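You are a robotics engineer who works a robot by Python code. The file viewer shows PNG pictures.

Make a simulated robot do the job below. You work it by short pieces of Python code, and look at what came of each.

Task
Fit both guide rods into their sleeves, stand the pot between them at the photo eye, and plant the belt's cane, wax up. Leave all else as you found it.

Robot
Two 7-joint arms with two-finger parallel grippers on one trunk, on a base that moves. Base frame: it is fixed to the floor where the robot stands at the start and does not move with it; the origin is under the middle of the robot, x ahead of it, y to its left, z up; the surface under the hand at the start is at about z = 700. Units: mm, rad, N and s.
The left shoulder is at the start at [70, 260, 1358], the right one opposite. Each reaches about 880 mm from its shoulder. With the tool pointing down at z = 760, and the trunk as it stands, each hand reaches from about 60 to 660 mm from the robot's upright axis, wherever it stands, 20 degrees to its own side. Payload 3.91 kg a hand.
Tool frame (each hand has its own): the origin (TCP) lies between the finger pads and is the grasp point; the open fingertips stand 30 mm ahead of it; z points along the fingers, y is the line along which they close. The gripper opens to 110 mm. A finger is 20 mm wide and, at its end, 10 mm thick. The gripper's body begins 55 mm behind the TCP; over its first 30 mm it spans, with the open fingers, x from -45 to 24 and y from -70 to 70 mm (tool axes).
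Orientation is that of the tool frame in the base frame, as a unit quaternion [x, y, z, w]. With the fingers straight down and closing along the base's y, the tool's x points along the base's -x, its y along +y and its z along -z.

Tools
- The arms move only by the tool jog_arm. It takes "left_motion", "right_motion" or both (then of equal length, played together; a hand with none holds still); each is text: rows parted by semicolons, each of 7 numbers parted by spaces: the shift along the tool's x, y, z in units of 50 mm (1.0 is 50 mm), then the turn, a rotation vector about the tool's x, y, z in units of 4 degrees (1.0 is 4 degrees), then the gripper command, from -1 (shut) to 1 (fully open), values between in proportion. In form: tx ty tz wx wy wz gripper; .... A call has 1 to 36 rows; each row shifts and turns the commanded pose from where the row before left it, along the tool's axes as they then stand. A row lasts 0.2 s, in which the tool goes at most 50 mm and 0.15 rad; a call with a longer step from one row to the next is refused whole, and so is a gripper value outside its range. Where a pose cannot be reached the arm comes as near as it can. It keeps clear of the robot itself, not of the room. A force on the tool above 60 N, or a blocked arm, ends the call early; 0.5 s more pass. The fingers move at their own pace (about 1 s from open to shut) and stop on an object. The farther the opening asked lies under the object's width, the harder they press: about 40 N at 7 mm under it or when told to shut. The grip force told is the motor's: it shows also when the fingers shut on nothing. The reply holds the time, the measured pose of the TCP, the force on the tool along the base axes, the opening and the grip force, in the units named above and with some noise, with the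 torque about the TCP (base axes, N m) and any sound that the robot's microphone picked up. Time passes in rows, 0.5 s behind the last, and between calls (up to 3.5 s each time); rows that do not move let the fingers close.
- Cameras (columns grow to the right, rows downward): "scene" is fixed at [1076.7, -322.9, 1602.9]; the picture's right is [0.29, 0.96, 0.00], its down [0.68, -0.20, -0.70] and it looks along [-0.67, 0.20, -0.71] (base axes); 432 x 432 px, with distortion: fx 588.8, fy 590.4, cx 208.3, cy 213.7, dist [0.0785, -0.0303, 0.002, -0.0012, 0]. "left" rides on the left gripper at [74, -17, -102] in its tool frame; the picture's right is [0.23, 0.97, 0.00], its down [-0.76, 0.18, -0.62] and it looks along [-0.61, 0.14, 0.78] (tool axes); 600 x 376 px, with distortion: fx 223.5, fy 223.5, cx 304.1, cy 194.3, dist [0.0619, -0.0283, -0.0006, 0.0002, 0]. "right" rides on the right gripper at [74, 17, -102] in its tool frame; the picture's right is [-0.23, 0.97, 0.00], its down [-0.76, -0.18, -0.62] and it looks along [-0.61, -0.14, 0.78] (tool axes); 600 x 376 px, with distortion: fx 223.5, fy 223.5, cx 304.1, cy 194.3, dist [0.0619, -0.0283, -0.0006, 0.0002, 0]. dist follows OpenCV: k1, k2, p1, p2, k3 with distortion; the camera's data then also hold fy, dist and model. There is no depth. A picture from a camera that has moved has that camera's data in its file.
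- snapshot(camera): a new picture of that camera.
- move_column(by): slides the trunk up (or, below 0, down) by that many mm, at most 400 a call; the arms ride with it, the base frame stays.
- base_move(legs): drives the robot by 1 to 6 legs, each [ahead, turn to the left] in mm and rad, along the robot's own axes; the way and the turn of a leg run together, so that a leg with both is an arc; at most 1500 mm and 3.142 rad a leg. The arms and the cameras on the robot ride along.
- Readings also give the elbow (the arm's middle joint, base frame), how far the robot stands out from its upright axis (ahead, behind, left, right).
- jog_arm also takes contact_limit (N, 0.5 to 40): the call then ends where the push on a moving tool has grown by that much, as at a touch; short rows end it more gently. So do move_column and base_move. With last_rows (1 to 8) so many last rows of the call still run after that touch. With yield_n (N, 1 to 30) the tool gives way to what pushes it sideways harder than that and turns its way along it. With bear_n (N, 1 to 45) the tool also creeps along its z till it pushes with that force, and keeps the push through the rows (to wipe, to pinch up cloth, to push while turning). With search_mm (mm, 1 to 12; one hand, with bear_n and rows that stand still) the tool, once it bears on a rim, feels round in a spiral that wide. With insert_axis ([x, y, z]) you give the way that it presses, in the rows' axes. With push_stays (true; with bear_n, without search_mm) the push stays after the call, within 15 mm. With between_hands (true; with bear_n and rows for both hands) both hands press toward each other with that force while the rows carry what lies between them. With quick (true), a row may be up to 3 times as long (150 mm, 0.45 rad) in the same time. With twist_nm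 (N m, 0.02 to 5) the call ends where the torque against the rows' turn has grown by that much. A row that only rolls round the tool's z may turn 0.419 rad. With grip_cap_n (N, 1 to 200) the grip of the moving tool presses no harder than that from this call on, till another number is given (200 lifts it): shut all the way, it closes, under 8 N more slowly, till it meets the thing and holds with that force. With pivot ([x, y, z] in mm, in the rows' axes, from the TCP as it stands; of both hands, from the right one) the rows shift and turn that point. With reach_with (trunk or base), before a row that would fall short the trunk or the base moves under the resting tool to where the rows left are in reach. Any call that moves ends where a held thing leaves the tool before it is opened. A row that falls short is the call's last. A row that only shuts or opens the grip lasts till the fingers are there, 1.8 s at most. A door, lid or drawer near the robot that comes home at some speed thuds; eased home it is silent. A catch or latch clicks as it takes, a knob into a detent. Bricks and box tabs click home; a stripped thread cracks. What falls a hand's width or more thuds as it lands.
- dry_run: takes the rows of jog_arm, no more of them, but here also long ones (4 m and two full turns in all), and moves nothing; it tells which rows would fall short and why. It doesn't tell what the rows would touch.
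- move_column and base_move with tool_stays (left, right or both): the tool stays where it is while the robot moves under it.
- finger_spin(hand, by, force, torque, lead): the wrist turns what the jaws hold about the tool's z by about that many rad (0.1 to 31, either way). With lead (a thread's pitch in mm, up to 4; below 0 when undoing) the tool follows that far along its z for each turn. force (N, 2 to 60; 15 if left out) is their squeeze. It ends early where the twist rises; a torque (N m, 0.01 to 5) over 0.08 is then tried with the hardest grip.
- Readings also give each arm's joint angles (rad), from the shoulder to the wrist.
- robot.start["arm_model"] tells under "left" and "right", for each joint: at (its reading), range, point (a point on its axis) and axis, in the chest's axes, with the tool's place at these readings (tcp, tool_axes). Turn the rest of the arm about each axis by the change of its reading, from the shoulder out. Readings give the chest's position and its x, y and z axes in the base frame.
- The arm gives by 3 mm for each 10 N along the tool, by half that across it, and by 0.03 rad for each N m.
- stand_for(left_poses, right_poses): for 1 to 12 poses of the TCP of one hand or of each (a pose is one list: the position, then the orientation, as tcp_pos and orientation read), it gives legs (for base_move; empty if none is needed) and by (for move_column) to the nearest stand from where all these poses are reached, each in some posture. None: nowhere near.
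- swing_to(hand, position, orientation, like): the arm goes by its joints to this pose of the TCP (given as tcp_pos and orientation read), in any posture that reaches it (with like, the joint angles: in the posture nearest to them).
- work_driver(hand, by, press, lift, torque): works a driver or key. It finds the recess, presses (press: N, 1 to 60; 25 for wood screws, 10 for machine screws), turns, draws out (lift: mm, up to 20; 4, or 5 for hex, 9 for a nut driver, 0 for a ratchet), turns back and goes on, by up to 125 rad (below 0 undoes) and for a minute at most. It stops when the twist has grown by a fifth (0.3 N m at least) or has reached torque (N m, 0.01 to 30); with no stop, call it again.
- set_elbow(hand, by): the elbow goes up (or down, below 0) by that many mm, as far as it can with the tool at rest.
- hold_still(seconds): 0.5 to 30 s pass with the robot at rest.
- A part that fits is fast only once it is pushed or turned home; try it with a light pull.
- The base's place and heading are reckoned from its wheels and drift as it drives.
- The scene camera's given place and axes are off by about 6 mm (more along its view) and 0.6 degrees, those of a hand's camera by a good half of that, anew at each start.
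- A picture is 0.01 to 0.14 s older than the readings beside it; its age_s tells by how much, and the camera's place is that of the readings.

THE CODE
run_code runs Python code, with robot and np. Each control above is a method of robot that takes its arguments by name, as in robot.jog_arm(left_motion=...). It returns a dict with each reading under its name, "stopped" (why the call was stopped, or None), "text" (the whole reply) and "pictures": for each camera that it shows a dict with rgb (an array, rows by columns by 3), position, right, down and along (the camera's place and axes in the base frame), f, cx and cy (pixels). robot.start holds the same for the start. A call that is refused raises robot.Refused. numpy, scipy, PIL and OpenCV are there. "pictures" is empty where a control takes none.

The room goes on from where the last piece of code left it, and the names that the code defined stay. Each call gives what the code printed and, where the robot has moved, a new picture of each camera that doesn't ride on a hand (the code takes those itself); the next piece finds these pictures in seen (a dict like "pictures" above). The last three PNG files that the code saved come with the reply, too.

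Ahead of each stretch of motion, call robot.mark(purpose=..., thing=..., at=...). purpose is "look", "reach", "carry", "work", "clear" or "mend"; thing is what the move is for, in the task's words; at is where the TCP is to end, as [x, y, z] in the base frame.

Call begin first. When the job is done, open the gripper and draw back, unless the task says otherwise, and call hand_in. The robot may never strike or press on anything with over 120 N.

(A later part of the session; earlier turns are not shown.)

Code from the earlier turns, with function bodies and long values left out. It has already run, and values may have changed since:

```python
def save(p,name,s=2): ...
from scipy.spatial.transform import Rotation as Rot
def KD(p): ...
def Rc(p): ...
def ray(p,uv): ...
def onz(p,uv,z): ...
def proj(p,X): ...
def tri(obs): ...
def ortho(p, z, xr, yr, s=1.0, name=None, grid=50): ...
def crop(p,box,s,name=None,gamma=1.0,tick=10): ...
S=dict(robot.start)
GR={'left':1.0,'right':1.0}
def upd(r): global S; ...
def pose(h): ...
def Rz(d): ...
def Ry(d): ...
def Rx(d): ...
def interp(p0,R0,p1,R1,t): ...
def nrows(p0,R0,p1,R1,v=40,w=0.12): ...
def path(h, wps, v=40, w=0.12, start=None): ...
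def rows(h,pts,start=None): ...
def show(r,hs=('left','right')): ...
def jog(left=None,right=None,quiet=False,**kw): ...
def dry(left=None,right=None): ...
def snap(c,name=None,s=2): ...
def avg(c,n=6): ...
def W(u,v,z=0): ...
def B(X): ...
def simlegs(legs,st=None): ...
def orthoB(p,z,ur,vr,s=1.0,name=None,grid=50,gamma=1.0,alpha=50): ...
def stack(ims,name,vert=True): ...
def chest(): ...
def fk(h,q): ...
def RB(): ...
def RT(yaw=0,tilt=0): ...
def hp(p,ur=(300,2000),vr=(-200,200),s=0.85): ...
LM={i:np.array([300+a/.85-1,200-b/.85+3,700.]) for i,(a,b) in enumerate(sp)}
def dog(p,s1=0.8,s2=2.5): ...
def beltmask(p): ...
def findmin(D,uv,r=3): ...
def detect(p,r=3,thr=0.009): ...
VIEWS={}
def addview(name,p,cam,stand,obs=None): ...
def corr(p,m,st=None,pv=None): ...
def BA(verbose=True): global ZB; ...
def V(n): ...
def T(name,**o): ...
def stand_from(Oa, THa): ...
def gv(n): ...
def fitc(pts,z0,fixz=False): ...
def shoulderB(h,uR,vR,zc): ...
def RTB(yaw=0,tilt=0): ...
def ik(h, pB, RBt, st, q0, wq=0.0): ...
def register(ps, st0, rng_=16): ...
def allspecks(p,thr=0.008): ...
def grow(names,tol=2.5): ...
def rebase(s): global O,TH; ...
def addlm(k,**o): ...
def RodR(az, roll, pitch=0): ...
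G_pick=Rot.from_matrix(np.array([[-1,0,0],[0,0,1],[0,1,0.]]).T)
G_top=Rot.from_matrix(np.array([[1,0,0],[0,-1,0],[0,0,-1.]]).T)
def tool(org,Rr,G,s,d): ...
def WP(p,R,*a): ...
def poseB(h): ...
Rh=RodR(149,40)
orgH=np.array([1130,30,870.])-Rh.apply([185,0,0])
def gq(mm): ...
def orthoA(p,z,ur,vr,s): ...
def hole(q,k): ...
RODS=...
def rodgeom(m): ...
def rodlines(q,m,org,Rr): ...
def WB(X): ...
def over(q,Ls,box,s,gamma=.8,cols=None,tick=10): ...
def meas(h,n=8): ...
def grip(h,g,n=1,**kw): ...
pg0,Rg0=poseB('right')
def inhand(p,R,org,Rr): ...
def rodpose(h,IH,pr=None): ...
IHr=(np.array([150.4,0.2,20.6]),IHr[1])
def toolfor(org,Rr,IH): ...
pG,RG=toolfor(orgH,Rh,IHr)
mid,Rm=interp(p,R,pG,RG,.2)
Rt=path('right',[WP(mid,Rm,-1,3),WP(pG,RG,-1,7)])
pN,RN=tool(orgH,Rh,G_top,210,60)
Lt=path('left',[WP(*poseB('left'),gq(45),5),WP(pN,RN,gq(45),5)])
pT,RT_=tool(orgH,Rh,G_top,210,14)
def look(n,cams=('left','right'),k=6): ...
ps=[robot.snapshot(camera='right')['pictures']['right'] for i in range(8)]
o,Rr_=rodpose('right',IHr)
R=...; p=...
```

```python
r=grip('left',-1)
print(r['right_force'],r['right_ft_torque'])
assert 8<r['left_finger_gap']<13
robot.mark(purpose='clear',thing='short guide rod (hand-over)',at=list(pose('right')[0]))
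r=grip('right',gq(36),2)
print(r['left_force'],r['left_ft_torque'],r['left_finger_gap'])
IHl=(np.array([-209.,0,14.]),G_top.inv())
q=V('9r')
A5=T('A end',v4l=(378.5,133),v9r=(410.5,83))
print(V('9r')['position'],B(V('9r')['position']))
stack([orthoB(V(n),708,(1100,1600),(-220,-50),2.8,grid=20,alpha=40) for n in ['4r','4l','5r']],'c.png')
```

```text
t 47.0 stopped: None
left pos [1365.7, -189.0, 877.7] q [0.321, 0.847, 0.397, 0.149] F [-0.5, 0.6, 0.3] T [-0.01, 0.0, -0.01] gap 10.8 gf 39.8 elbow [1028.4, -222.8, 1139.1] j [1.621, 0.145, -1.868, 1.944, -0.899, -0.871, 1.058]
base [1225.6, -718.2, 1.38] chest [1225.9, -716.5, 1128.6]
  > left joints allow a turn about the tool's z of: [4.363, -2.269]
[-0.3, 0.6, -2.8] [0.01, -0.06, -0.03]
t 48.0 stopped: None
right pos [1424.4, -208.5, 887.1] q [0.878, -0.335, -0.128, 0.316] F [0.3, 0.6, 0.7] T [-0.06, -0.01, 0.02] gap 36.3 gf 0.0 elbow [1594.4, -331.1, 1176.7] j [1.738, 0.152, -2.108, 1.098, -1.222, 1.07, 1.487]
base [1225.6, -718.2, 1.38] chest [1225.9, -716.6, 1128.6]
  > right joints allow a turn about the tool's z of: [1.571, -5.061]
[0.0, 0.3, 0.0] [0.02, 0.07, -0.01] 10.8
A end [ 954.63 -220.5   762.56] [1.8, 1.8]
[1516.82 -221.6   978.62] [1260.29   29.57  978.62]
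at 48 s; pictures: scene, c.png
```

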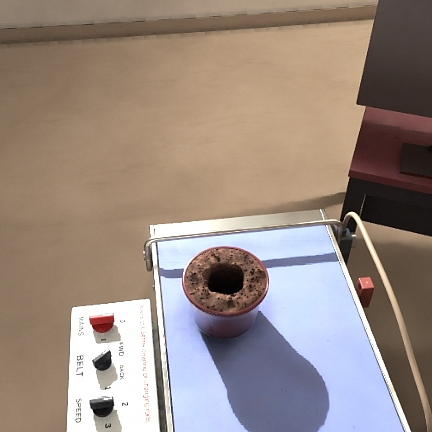

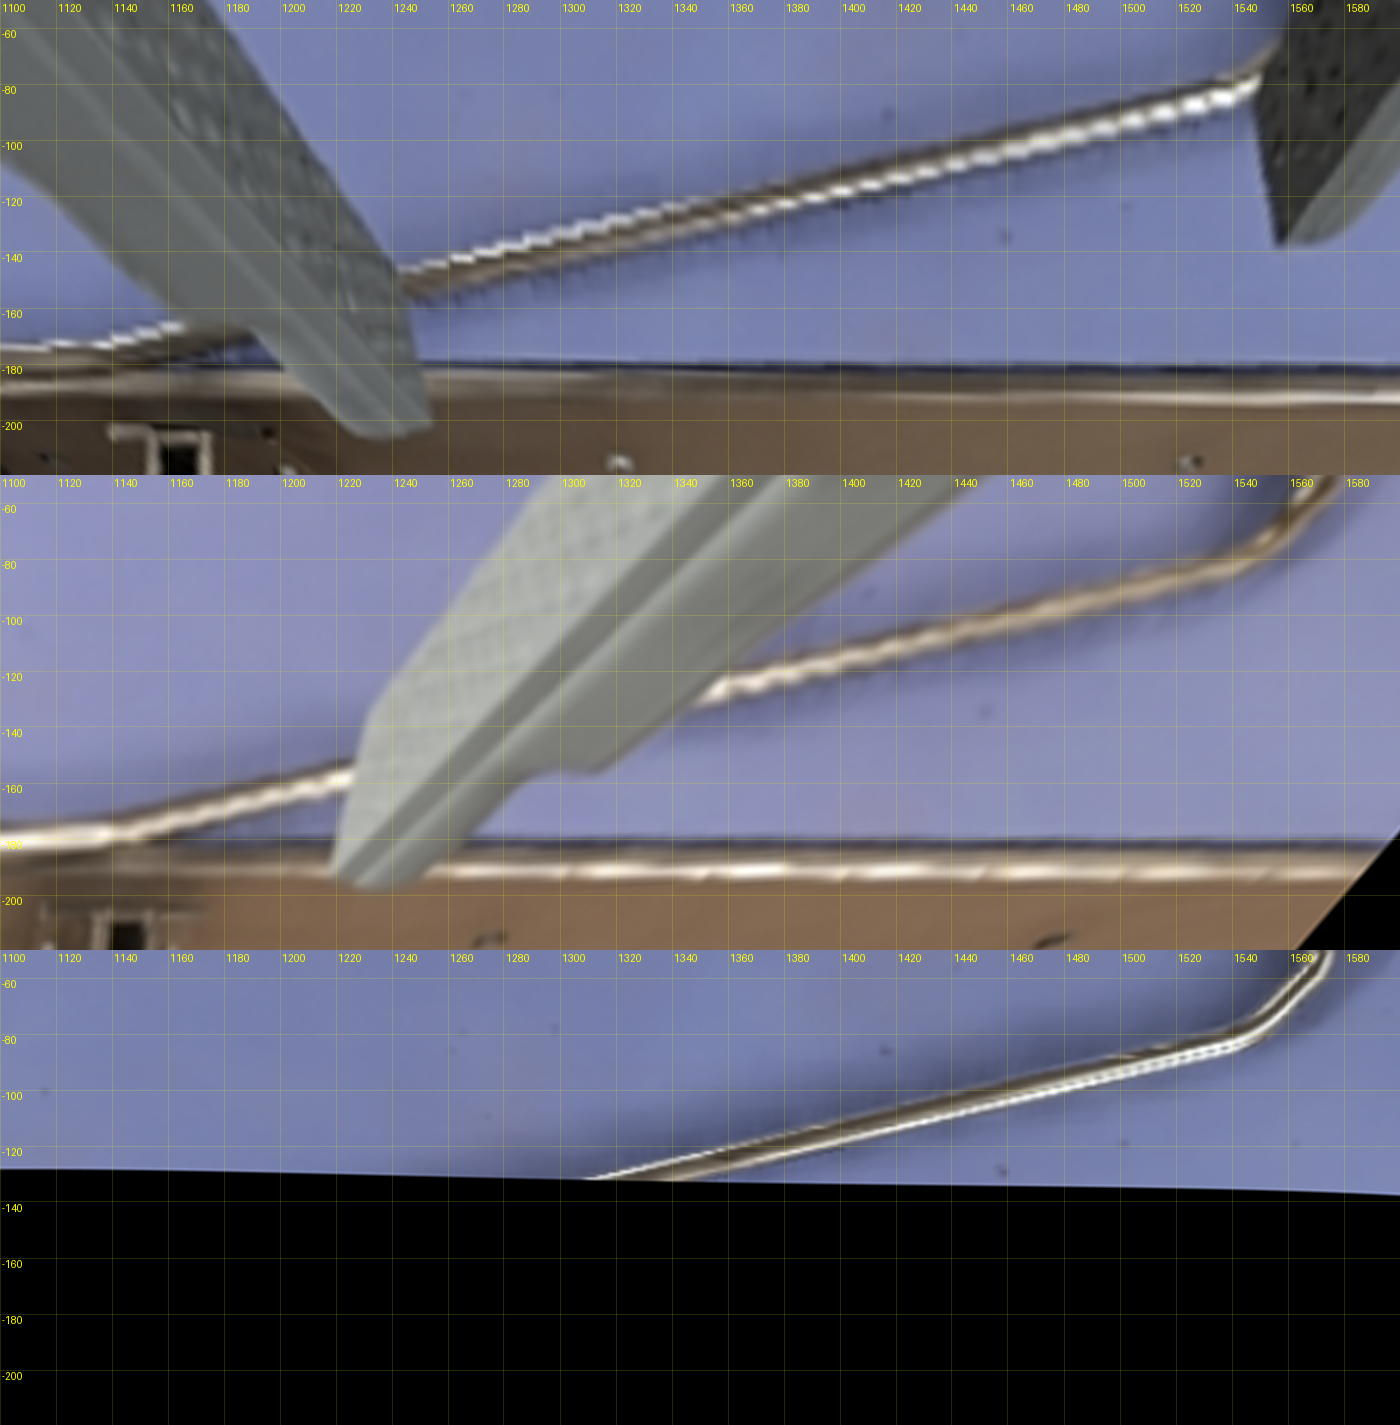

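```python
RODS['A'].update(L1=448.6,L2=198.4,ang=-16.9,H=100.)
orgA=np.array([1576,-73,708.5]);RrA=RodR(193.56,0,-0.3)
gA=orgA+RrA.apply([235,0,0]);gA[2]=731;RpA=RodR(193.56,0)*G_pick
sA=np.array([1262,218,731.])+RodR(204,0).apply([235,0,0]);RsA=RodR(204,0)*G_pick
p,R=poseB('right');pl,Rl=poseB('left')
back=p+R.apply([10,0,-55])
Rt=path('right',[WP(back,R,gq(36),3),WP([1280,-30,930],interp(p,R,gA,RpA,.45)[1],gq(36),4),WP(gA+[0,0,55],RpA,gq(36),6)])
RfB=RodR(154,90)*G_top
Lt=path('left',[WP(pl,Rl,-1,3),WP([780,-60,940],RfB,-1,10)])
print(back,gA,sA)
ex=[WP(gA,RpA,0),WP(gA+[0,0,20],RpA,0),WP((gA+sA)/2+[0,0,20],RsA,0),WP(sA+[0,0,20],RsA,0),WP(sA,RsA,0)]
dry(Lt+Lt[-1:]*len(ex),Rt+ex)
# clearance of rod B from the right hand on the way
for a,b in zip(Lt,Rt):
    o,Rr_=rodpose('left',IHl,(B(a[0]),RB().inv()*a[1]))
    pts=o+Rr_.apply(np.vstack([np.linspace([0,0,-109],[0,0,0],12),np.linspace([0,0,0],[328,0,0],34)]))
    t=(RB().inv()*b[1]).inv().apply(pts-B(b[0]))
    d1=np.linalg.norm(np.maximum(0,np.maximum([-10,-35,-55]-t,t-[10,35,30])),axis=1).min();d2=np.linalg.norm(np.maximum(0,np.maximum([-45,-70,-250]-t,t-[95,70,-55])),axis=1).min()
    print(round(d1),round(d2),end=' | ')
```

```text
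[1194.5    50.25  929.17] [1347.55 -128.1   731.  ] [1047.32  122.42  731.  ]
every row is in reach
11 95 | 29 113 | 48 132 | 54 139 | 57 141 | 67 139 | 105 142 | 140 146 | 182 171 | 226 209 | 273 249 | 321 289 | 366 330 |
at 48 s; pictures: scene
```

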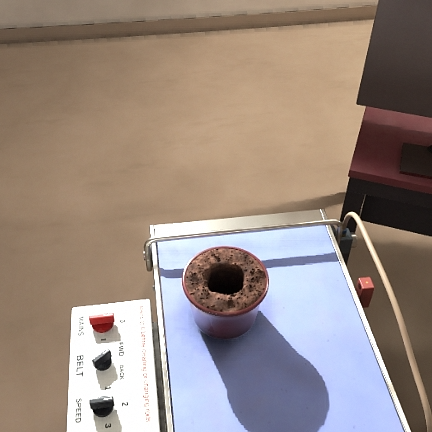

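```python
robot.mark(purpose='reach',thing='long guide rod',at=list(W(*gA)))
r=jog(Lt,Rt)
look('11')
o,Rr_=rodpose('left',IHl)
for n in ['11l','11r']:
    q=V(n);over(q,rodlines(q,RODS['B'],o,Rr_)+rodlines(q,RODS['A'],orgA,RrA),(0,0,600,300),2.4,tick=50).save(n+'.png')
```

```text
t 51.2 stopped: None
left pos [1027.7, -225.2, 940.0] q [0.313, 0.95, 0.0, 0.003] F [-0.2, 0.2, -2.3] T [0.04, 0.03, -0.03] gap 10.8 gf 40.5 elbow [805.5, -294.6, 1271.2] j [2.107, 0.721, -2.073, 2.162, -1.236, 0.253, 0.932]
right pos [1572.7, -391.3, 783.7] q [1.0, 0.027, -0.003, -0.001] F [0.2, -0.1, -0.8] T [0.02, 0.02, 0.02] gap 36.3 gf 0.1 elbow [1773.7, -442.2, 1160.9] j [1.738, 0.717, -2.189, 2.274, -1.089, -0.216, 1.223]
base [1225.6, -718.2, 1.38] chest [1225.7, -716.4, 1128.2]
  > left joints allow a turn about the tool's z of: [3.84, -2.094]
  > right joints allow a turn about the tool's z of: [1.745, -4.189]
at 51 s; pictures: scene, 11l.png, 11r.png
```

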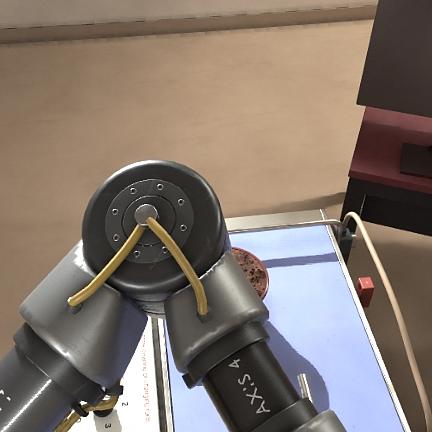

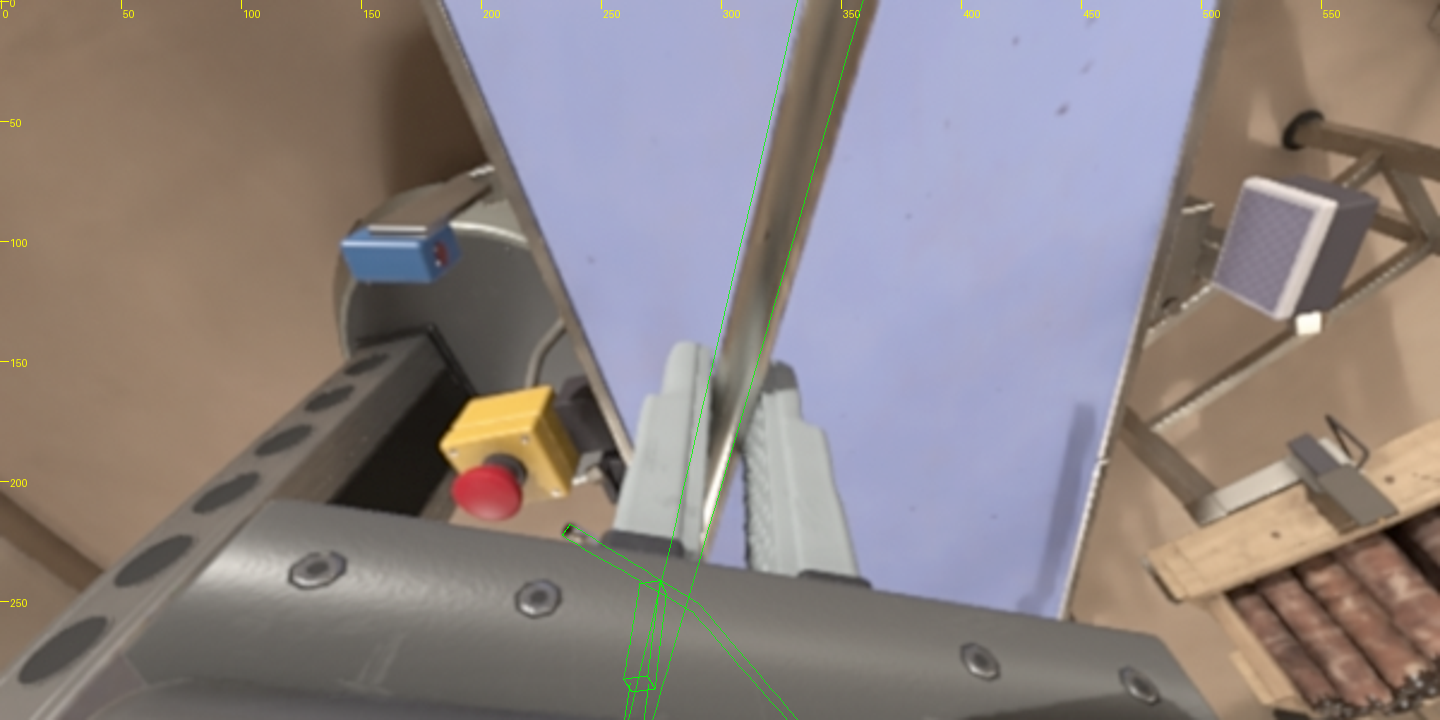

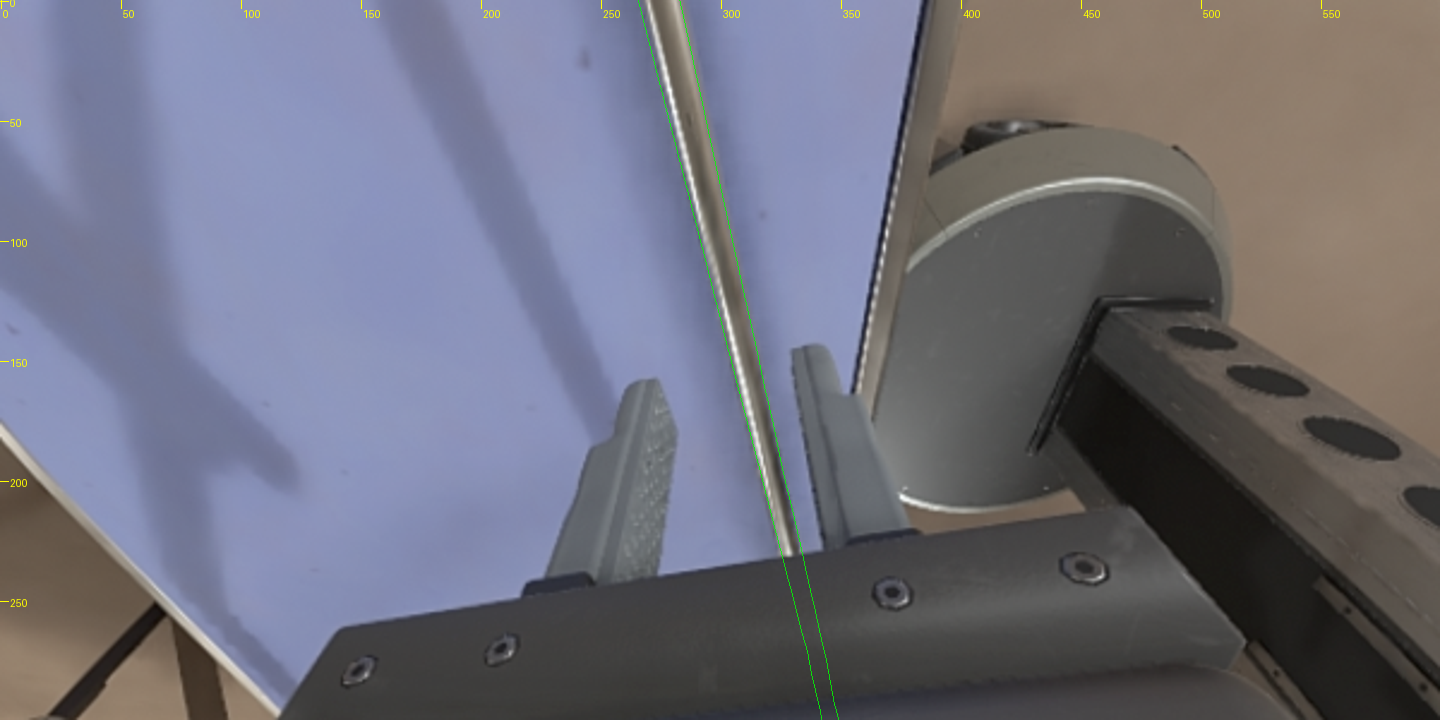

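```python
r=jog(right=path('right',[WP(gA+[0,0,12],RpA,gq(32),2),WP(gA+[0,0,-0.3],RpA,gq(32),3)]),contact_limit=5)
print(poseB('right')[0])
assert abs(poseB('right')[0][2]-730.5)<2.5
r=grip('right',-1)
assert 8<r['right_finger_gap']<13
pg0,Rg0=poseB('right');IHr=inhand(pg0,Rg0,orgA,RrA);print(IHr[0])
robot.mark(purpose='carry',thing='long guide rod (off the near sleeve)',at=list(W(*sA)))
r=jog(right=path('right',[WP(pg0+[0,0,12],Rg0,-1,2),WP(pg0+[-10,30,25],Rg0,-1,2),WP(pg0+[-90,130,25],interp(pg0,Rg0,sA,RsA,.3)[1],-1,4),WP(sA+[8,-4,22],RsA,-1,7),WP(sA+[0,0,14],RsA,-1,2)]))
look('12')
o,Rr_=rodpose('left',IHl);oa,Ra=rodpose('right',IHr);print(oa)
for n in ['12l','12r']:
    q=V(n);over(q,rodlines(q,RODS['B'],o,Rr_)+rodlines(q,RODS['A'],oa,Ra),(0,0,600,376),2.4,tick=50).save(n+'.png')
```

```text
t 54.0 stopped: None
right pos [1574.1, -393.9, 734.0] q [1.0, 0.026, 0.002, 0.001] F [0.1, 0.0, 0.4] T [-0.03, -0.01, 0.02] gap 32.0 gf 0.1 elbow [1776.2, -438.7, 1109.2] j [1.576, 0.716, -2.15, 2.182, -1.084, -0.314, 1.147]
base [1225.6, -718.2, 1.38] chest [1224.5, -715.5, 1124.9]
  > right joints allow a turn about the tool's z of: [1.745, -4.189]
[1347.75 -129.54  734.  ]
Traceback (most recent call last):
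  File "code37", line 4, in <module>
    assert abs(poseB('right')[0][2]-730.5)<2.5
           ^^^^^^^^^^^^^^^^^^^^^^^^^^^^^^^^^^^
AssertionError
at 54 s; pictures: scene
```

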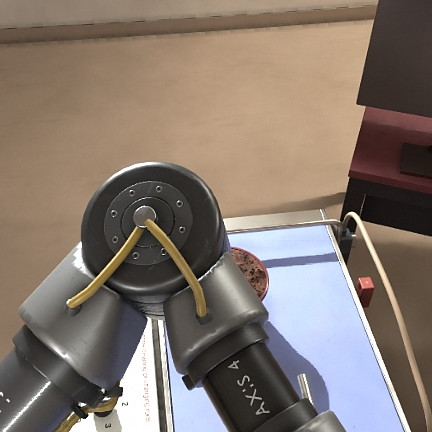

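```python
def mpose(h): return np.array(S[h+'_tcp_pos'],float), Rot.from_quat(S[h+'_orientation'])
def mposeB(h):
    p,R=mpose(h);return B(p),RB().inv()*R
CMD={h:mpose(h) for h in ('left','right')}
def pose(h): return CMD[h]
def jog(left=None,right=None,quiet=False,blend=.3,**kw):
    a={}
    if left is not None: a['left_motion']=rows('left',left)
    if right is not None: a['right_motion']=rows('right',right)
    r=upd(robot.jog_arm(**a,**kw))
    for h,x in (('left',left),('right',right)):
        if x is None: continue
        GR[h]=x[-1][2];m=mpose(h)
        e=RB().inv().apply(m[0]-x[-1][0]);er=np.degrees(RB().inv().apply((m[1]*x[-1][1].inv()).as_rotvec()))
        if r['stopped'] or np.linalg.norm(e)>5 or 'bear_n' in kw or 'yield_n' in kw: CMD[h]=m
        else: CMD[h]=interp(x[-1][0],x[-1][1],*m,blend)
        if not quiet: print(h,'B',B(m[0]),'err',e,er,'F',RB().inv().apply(r[h+'_force']),'T',RB().inv().apply(r[h+'_ft_torque']),'gap',r[h+'_finger_gap'],r[h+'_grasp_force'],'elb',B(r[h+'_elbow']).round(),'j',r[h+'_joint angles'])
    print('t',r['t'],'stopped',r['stopped'],'chest',r['chest position'][2])
    for l in r['text'].split('\n'):
        if not l.startswith(('t:','left_','right_','trunk travel','robot x','stands out','chest ','left joints','right joints')): print('  >',l)
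    return r
r=jog(right=path('right',[WP(gA+[0,0,-0.2],RpA,gq(32),1)]),contact_limit=5)
r=grip('right',-1)
assert 8<r['right_finger_gap']<13
pg0,Rg0=poseB('right');IHr=inhand(pg0,Rg0,orgA,RrA);print(IHr[0])
robot.mark(purpose='carry',thing='long guide rod (off the near sleeve)',at=list(W(*sA)))
r=jog(right=path('right',[WP(pg0+[0,0,12],Rg0,-1,2),WP(pg0+[-10,30,25],Rg0,-1,2),WP(pg0+[-90,130,25],interp(pg0,Rg0,sA,RsA,.3)[1],-1,4),WP(sA+[8,-4,22],RsA,-1,7),WP(sA+[0,0,14],RsA,-1,2)]))
look('12',k=1)
o,Rr_=rodpose('left',IHl);oa,Ra=rodpose('right',IHr);print(oa)
for n in ['12l','12r']:
    q=V(n);over(q,rodlines(q,RODS['B'],o,Rr_)+rodlines(q,RODS['A'],oa,Ra),(0,0,600,376),2.4,tick=50).save(n+'.png')
```

```text
right B [1348.13 -127.14  730.  ] err [ 0.57  0.96 -0.8 ] [-0.16  0.2   0.4 ] F [-0.5 -0.6  1.6] T [0.03 0.01 0.01] gap 32.0 0.1 elb [1554. -141. 1107.] j [1.567, 0.724, -2.149, 2.171, -1.072, -0.316, 1.117]
t 55.0 stopped stopped in row 1 (right hand): the force on the tool changed by as much as was asked; the commanded pose now lies on the row's line, as far along as the tool got chest 1124.9
  > stopped in row 1 (right hand): the force on the tool changed by as much as was asked; the commanded pose now lies on the row's line, as far along as the tool got
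t 55.8 stopped: None
right pos [1574.9, -391.1, 730.1] q [1.0, 0.03, -0.002, 0.001] F [0.5, 1.4, 1.2] T [0.02, 0.02, -0.1] gap 11.2 gf 40.0 elbow [1774.9, -442.3, 1106.8] j [1.567, 0.723, -2.149, 2.171, -1.072, -0.316, 1.121]
base [1225.6, -718.2, 1.38] chest [1224.4, -715.5, 1124.8]
  > right joints allow a turn about the tool's z of: [1.745, -4.189]
[234.29   2.39  20.55]
right B [1047.5   123.47  745.3 ] err [0.18 1.06 0.3 ] [ 0.29 -0.15 -0.15] F [ 0.78 -0.37 -3.  ] T [-0.01 -0.08  0.03] gap 11.2 39.6 elb [1156. -105. 1071.] j [1.485, -0.412, -2.517, 0.476, -0.956, 0.721, 0.747]
t 59.9 stopped None chest 1125.1
[1262.47  215.7   724.85]
at 60 s; pictures: scene, 12l.png, 12r.png
```

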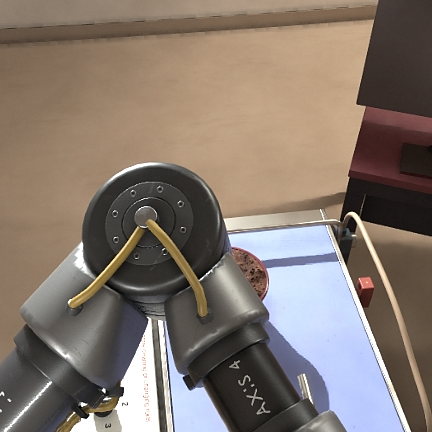

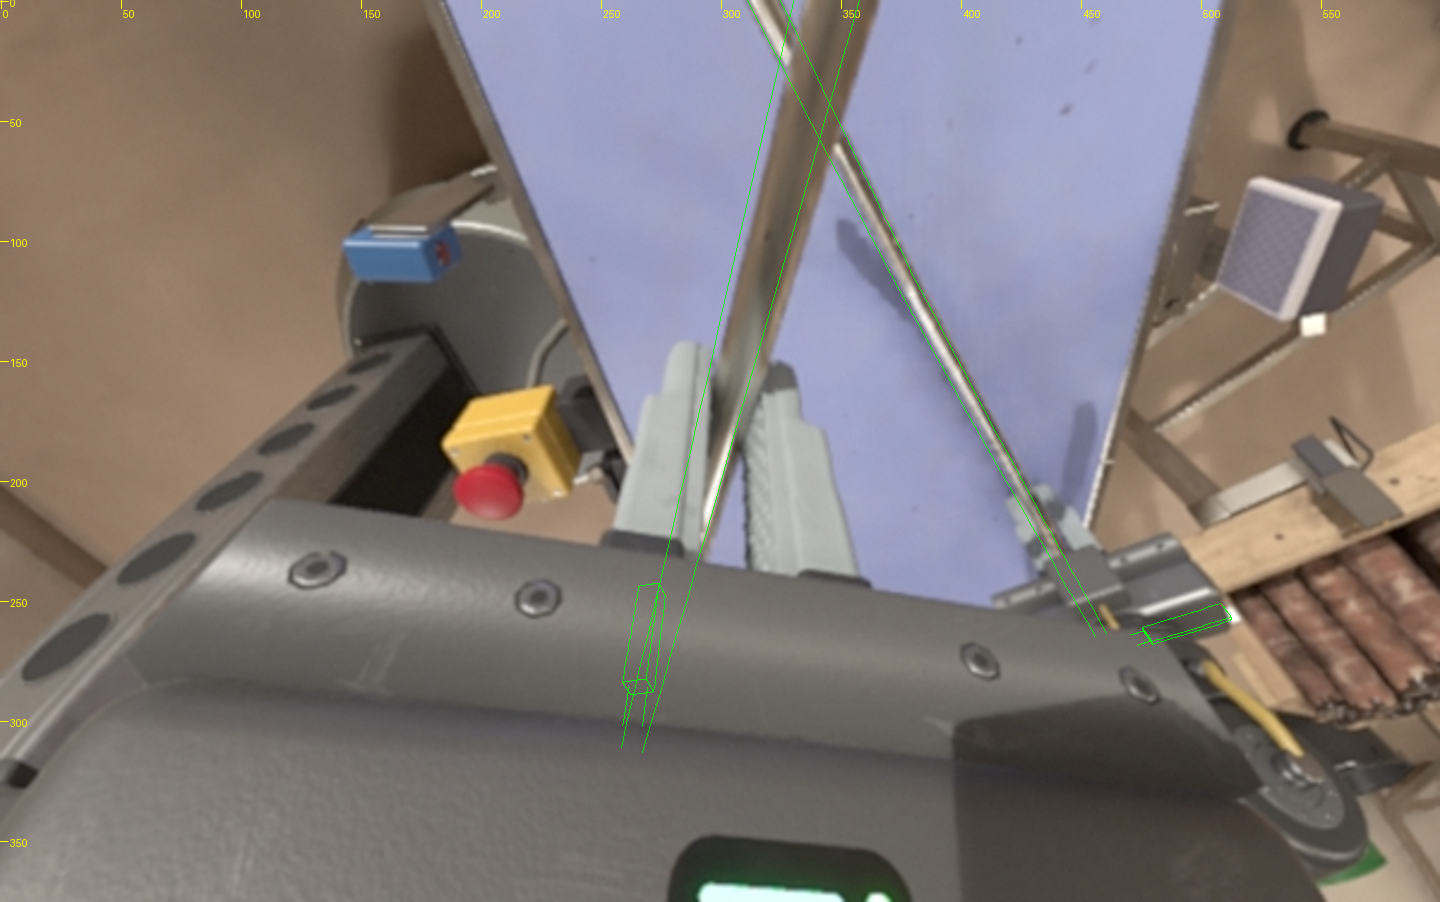

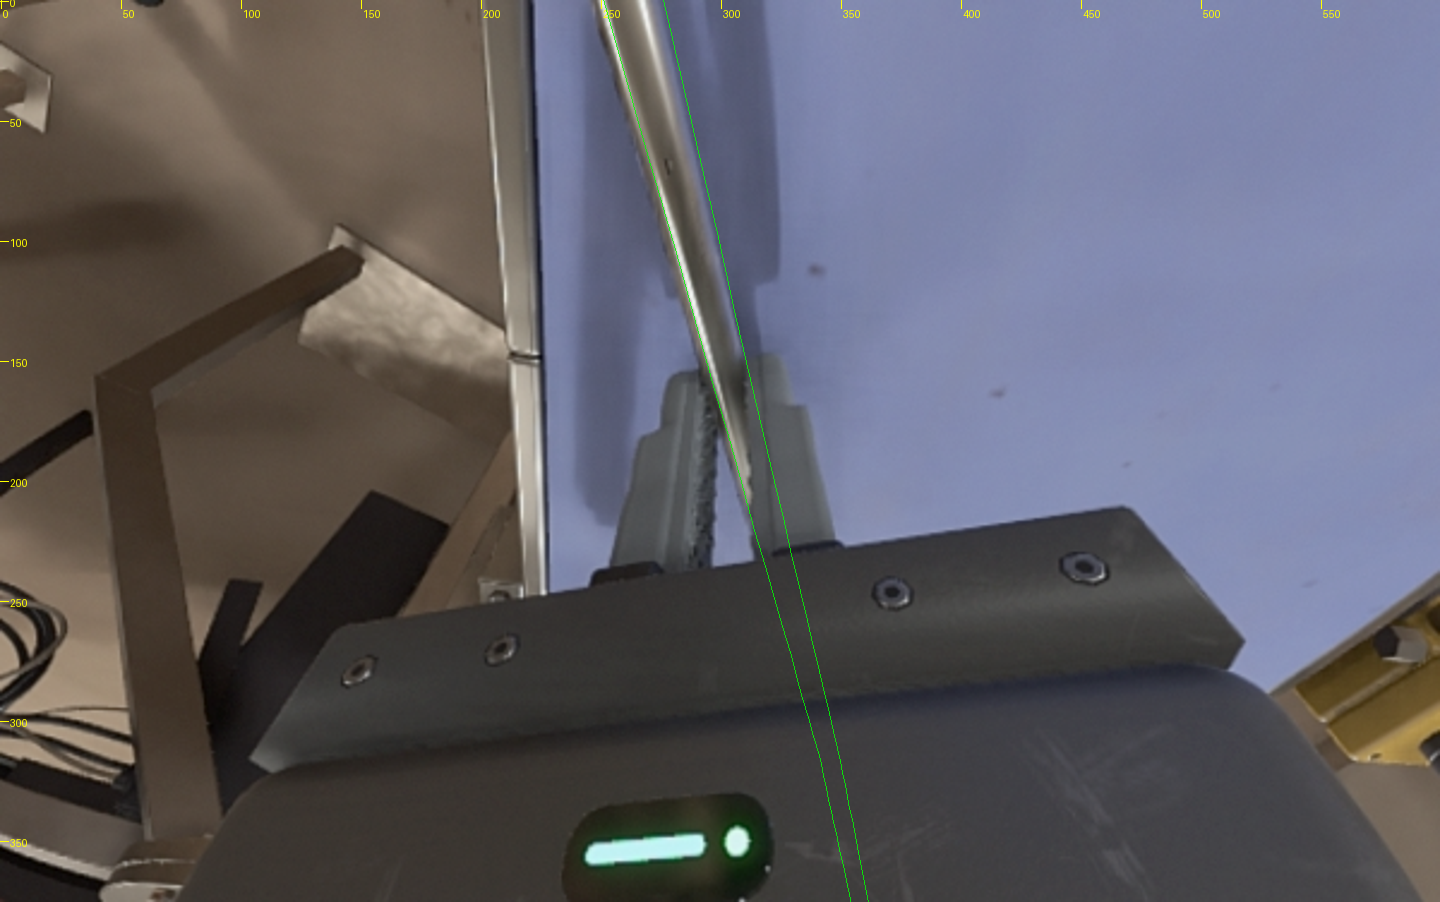

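```python
r=jog(right=path('right',[WP(sA+[0,0,4],RsA,-1,1),WP(sA+[0,0,-1],RsA,-1,3)]),contact_limit=5)
assert mposeB('right')[0][2]<735
robot.mark(purpose='clear',thing='long guide rod',at=list(W(*sA)))
r=grip('right',gq(21),4)
look('13',k=1)
oa=np.array([1262,218,706.]);Ra=RodR(204,90)
for n in ['13l','13r']:
    q=V(n);over(q,rodlines(q,RODS['A'],oa,Ra),(0,0,600,376),2.4,tick=50).save(n+'.png')
```

```text
right B [1048.56  121.02  729.8 ] err [ 1.24 -1.39 -0.2 ] [ 0.12  0.4  -0.15] F [-0.12 -0.43 -0.8 ] T [-0.14  0.27 -0.07] gap 11.2 40.3 elb [1159. -104. 1067.] j [1.464, -0.407, -2.55, 0.482, -0.902, 0.728, 0.787]
t 61.2 stopped None chest 1124.9
t 62.6 stopped: None
right pos [1325.0, -93.1, 729.6] q [0.993, 0.117, -0.002, -0.002] F [0.3, -0.1, 0.6] T [0.02, 0.01, 0.01] gap 20.8 gf 0.0 elbow [1391.0, -334.3, 1063.8] j [1.461, -0.41, -2.559, 0.475, -0.899, 0.737, 0.789]
base [1225.6, -718.2, 1.38] chest [1224.2, -715.5, 1124.8]
  > right joints allow a turn about the tool's z of: [2.094, -3.665]
at 63 s; pictures: scene, 13l.png, 13r.png
```

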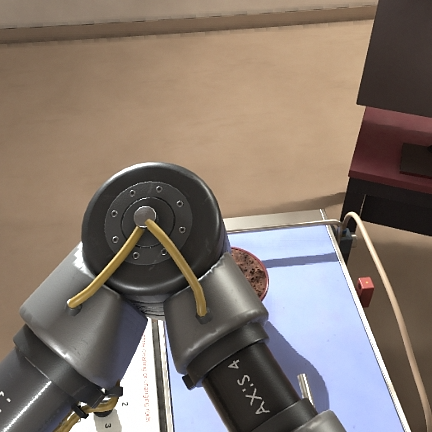

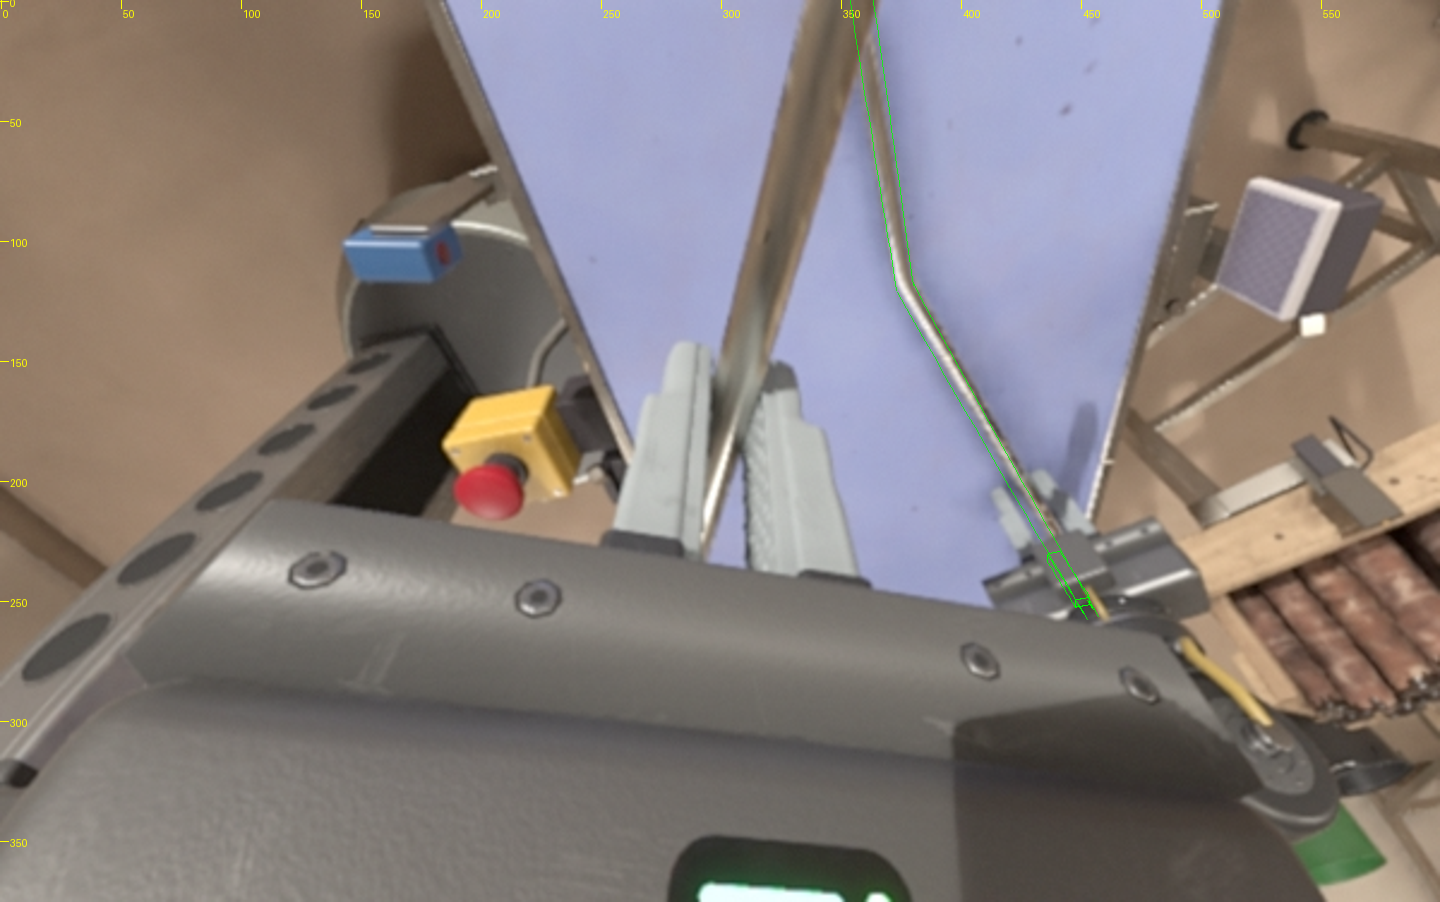

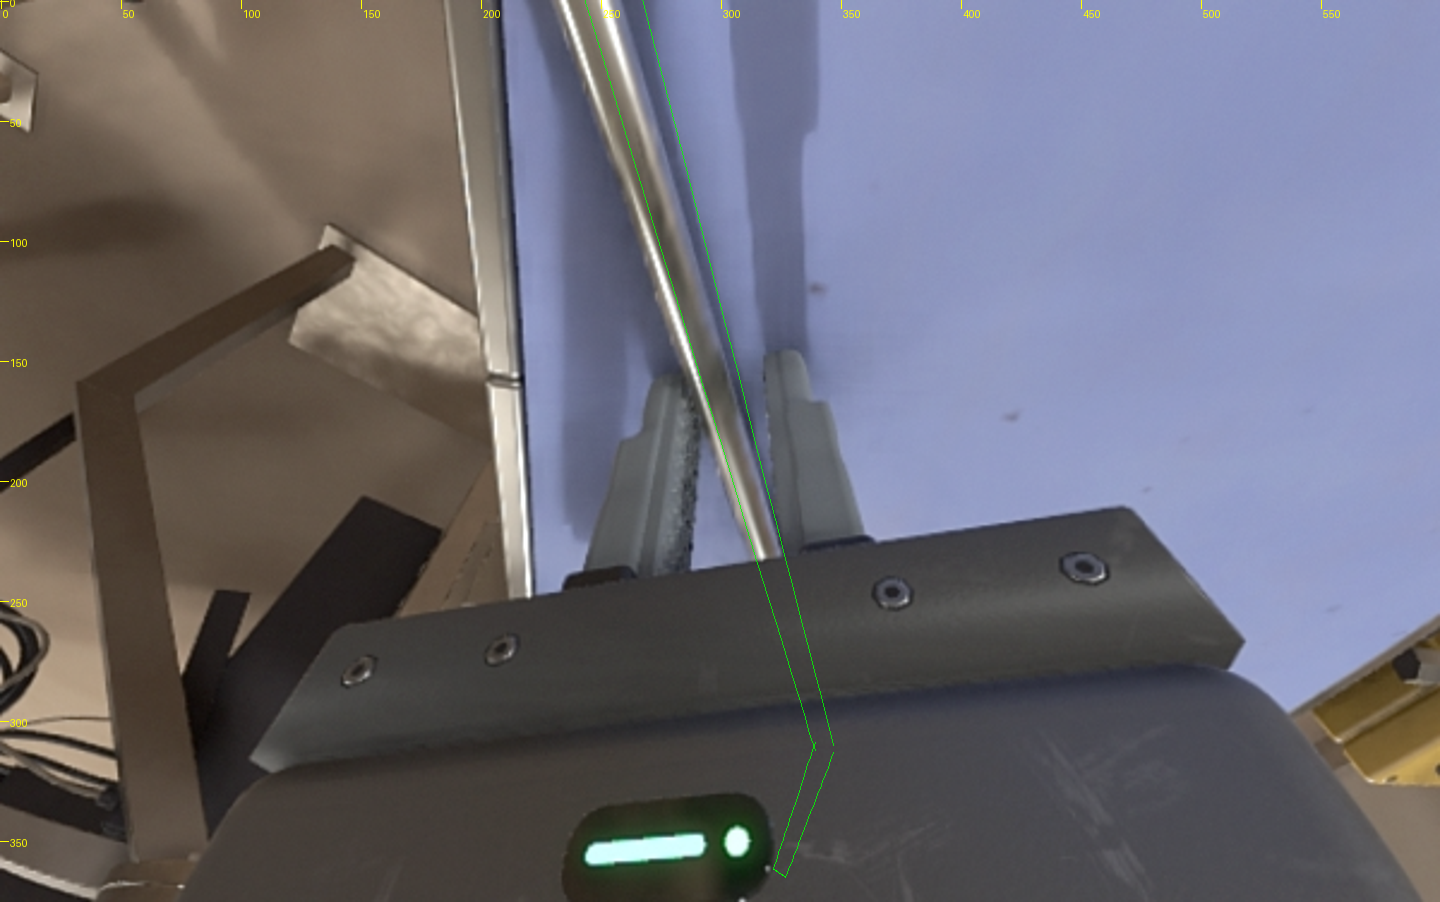

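```python
SN=LM['SN'].copy();SF=LM['SF'].copy();print(SN,SF)
RB_fit=RodR(154,90)
pI,RI=toolfor(SN+[0,0,109+35],RB_fit,IHl)
p,R=poseB('right');pl,Rl=poseB('left')
Rt=path('right',[WP(p+[3,-2,45],R,gq(36),3),WP([1200,30,830],RTB(100,5),gq(70),5),WP([1290,-225,800],RTB(72,12),gq(70),7)])
Lt=path('left',[WP(pl,Rl,-1,5),WP(pI+[-15,3,15],RI,-1,8),WP(pI,RI,-1,2)])
print(pI)
r=dry(Lt+Lt[-1:]*3,Rt+path('right',[WP([1205,-240,740],RTB(65,0),0,3)],start=Rt[-1][:2]))
assert r['text'].startswith('every')
robot.mark(purpose='carry',thing='short guide rod to the near sleeve',at=list(W(*pI)))
r=jog(Lt,Rt)
look('14',k=1)
o,Rr_=rodpose('left',IHl)
def sq(c,w,z=None):
    P_=np.array(c)+np.array([[1,1,0],[-1,1,0],[-1,-1,0],[1,-1,0.]])*w/2;return [(P_[i],P_[(i+1)%4]) for i in range(4)]
for n in ['14l','14r']:
    q=V(n);over(q,rodlines(q,RODS['B'],o,Rr_)+sq(SN,15),(0,0,600,300),2.4,tick=50).save(n+'.png')
```

```text
[1150.14 -206.42  686.81] [1321.78  210.58  686.19]
[ 962.29 -114.8   844.81]
right hand would fall short: row 14, 15 (row 14: joint 4 at its end (1 is at the shoulder); short by 7.0 mm and 0.017 rad; another posture of the arm reaches the last pose; with reach_with the robot looks for a place from which the rows are in reach)
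Traceback (most recent call last):
  File "code40", line 10, in <module>
    assert r['text'].startswith('every')
           ~~~~~~~~~~~~~~~~~~~~^^^^^^^^^
AssertionError
at 63 s; pictures: scene
```

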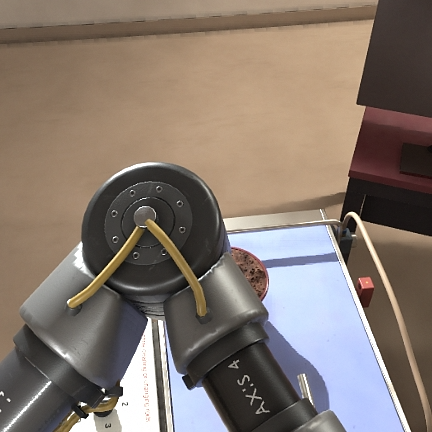

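```python
Rt=path('right',[WP(p+[3,-2,45],R,gq(36),3),WP([1200,30,830],RTB(110,5),gq(70),5),WP([1275,-160,800],RTB(105,12),gq(70),7)])
r=dry(Lt+Lt[-1:]*3,Rt+path('right',[WP([1205,-240,740],RTB(65,0),0,3)],start=Rt[-1][:2]))
assert r['text'].startswith('every')
robot.mark(purpose='carry',thing='short guide rod to the near sleeve',at=list(W(*pI)))
r=jog(Lt,Rt)
look('14',k=1)
o,Rr_=rodpose('left',IHl)
def sq(c,w,z=None):
    P_=np.array(c)+np.array([[1,1,0],[-1,1,0],[-1,-1,0],[1,-1,0.]])*w/2;return [(P_[i],P_[(i+1)%4]) for i in range(4)]
for n in ['14l','14r']:
    q=V(n);over(q,rodlines(q,RODS['B'],o,Rr_)+sq(SN,15),(0,0,600,300),2.4,tick=50).save(n+'.png')
```

```text
every row is in reach
left B [ 962.78 -114.96  844.8 ] err [ 0.49 -0.16 -0.01] [-0.02 -0.11  0.05] F [ 0.46  0.29 -2.5 ] T [-0.01  0.03 -0.02] gap 10.8 40.1 elb [ 751.  -71. 1208.] j [1.819, 0.211, -1.984, 2.183, -1.138, -0.002, 1.473]
right B [1274.7  -161.37  800.  ] err [-0.3  -1.37  0.  ] [-0.01 -0.29  0.14] F [-0.55  0.2  -0.6 ] T [ 0.04  0.01 -0.01] gap 70.2 0.1 elb [1547. -131. 1141.] j [1.655, 0.698, -2.032, 2.374, -1.03, -0.192, 1.307]
t 66.0 stopped None chest 1129.6
at 66 s; pictures: scene, 14l.png, 14r.png
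```

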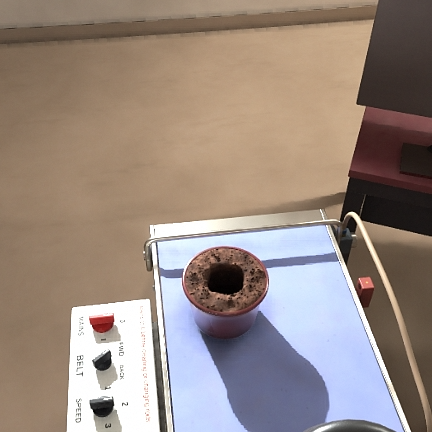

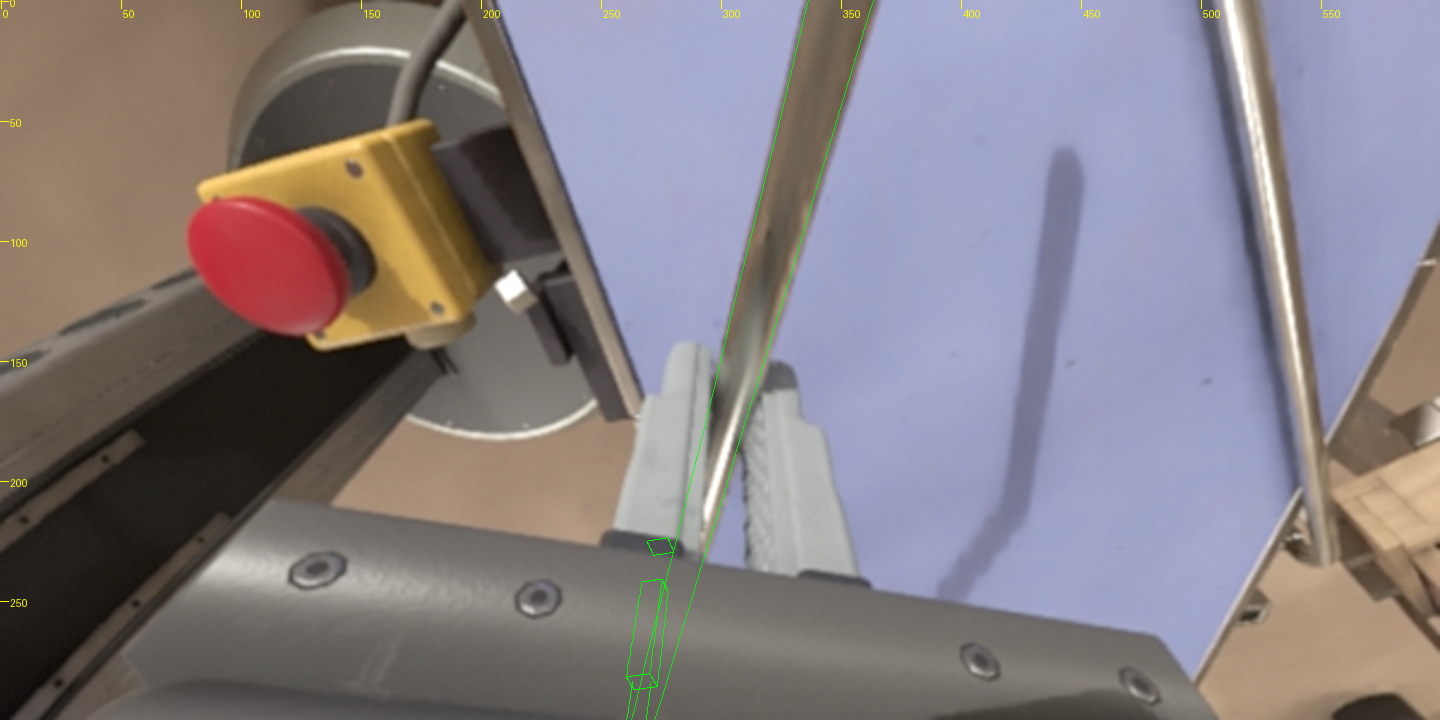

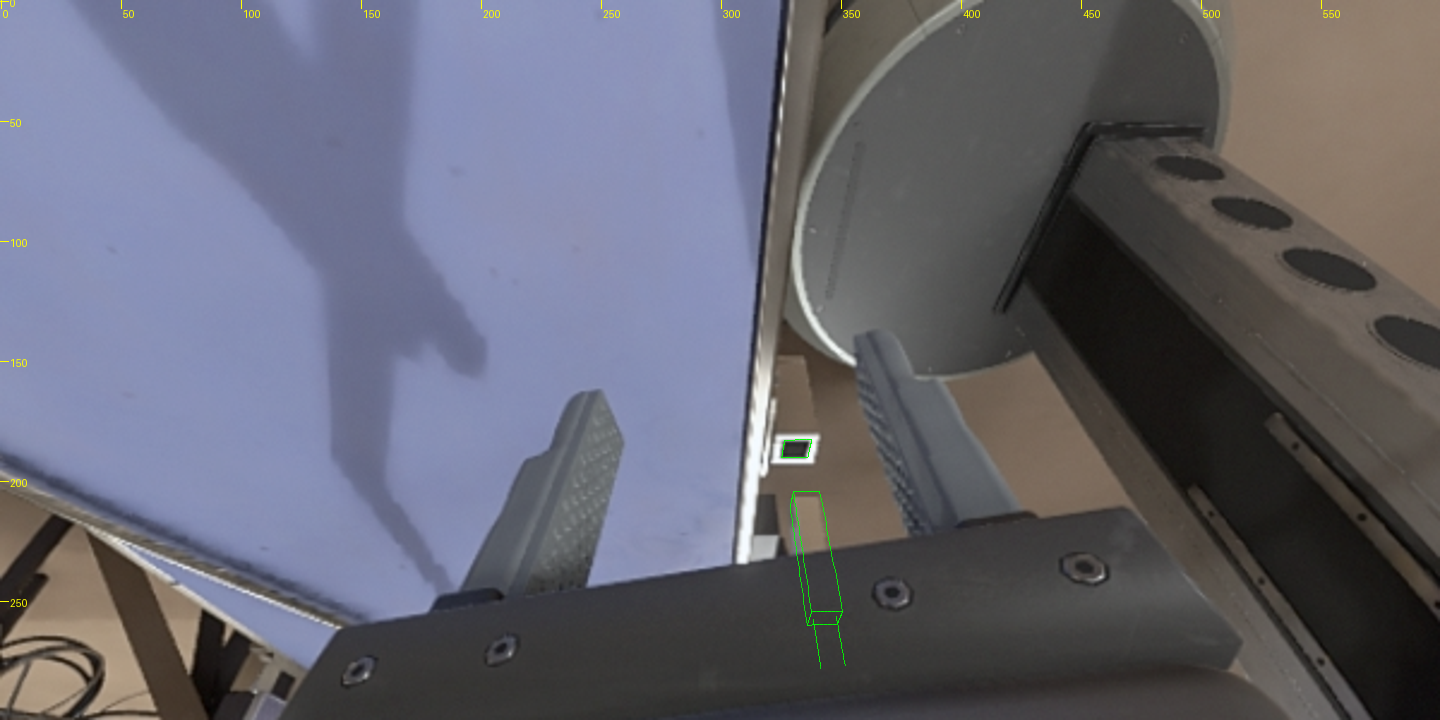

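```python
def enh(q,box,s,Ls=None,lo=2,hi=92,tick=10,cols=None):
    box=tuple(int(b) for b in box);u0,v0,u1,v1=box
    a=q['rgb'].astype(float);w=a[v0:v1,u0:u1];l=np.percentile(w,lo,axis=(0,1));h=np.percentile(w,hi,axis=(0,1))
    q2=dict(q);q2['rgb']=np.clip((a-l)/(h-l)*255,0,255).astype(np.uint8)
    return over(q2,Ls or [],box,s,gamma=1,tick=tick,cols=cols)
a=robot.snapshot(camera='right')['pictures']['right']['rgb'].astype(int);b=robot.snapshot(camera='right')['pictures']['right']['rgb'].astype(int);print(np.abs(a-b).mean())
VIEWS['14r']['p']=avg('right',10)
q=V('14r');Ls=rodlines(q,RODS['B'],o,Rr_)+sq(SN,15)
stack([enh(q,(312,140,356,232),11,lo=8,hi=80),enh(q,(312,140,356,232),11,Ls,lo=8,hi=80)],'a.png',False)
```

```text
3.6965174349881798
at 66 s; pictures: a.png
```

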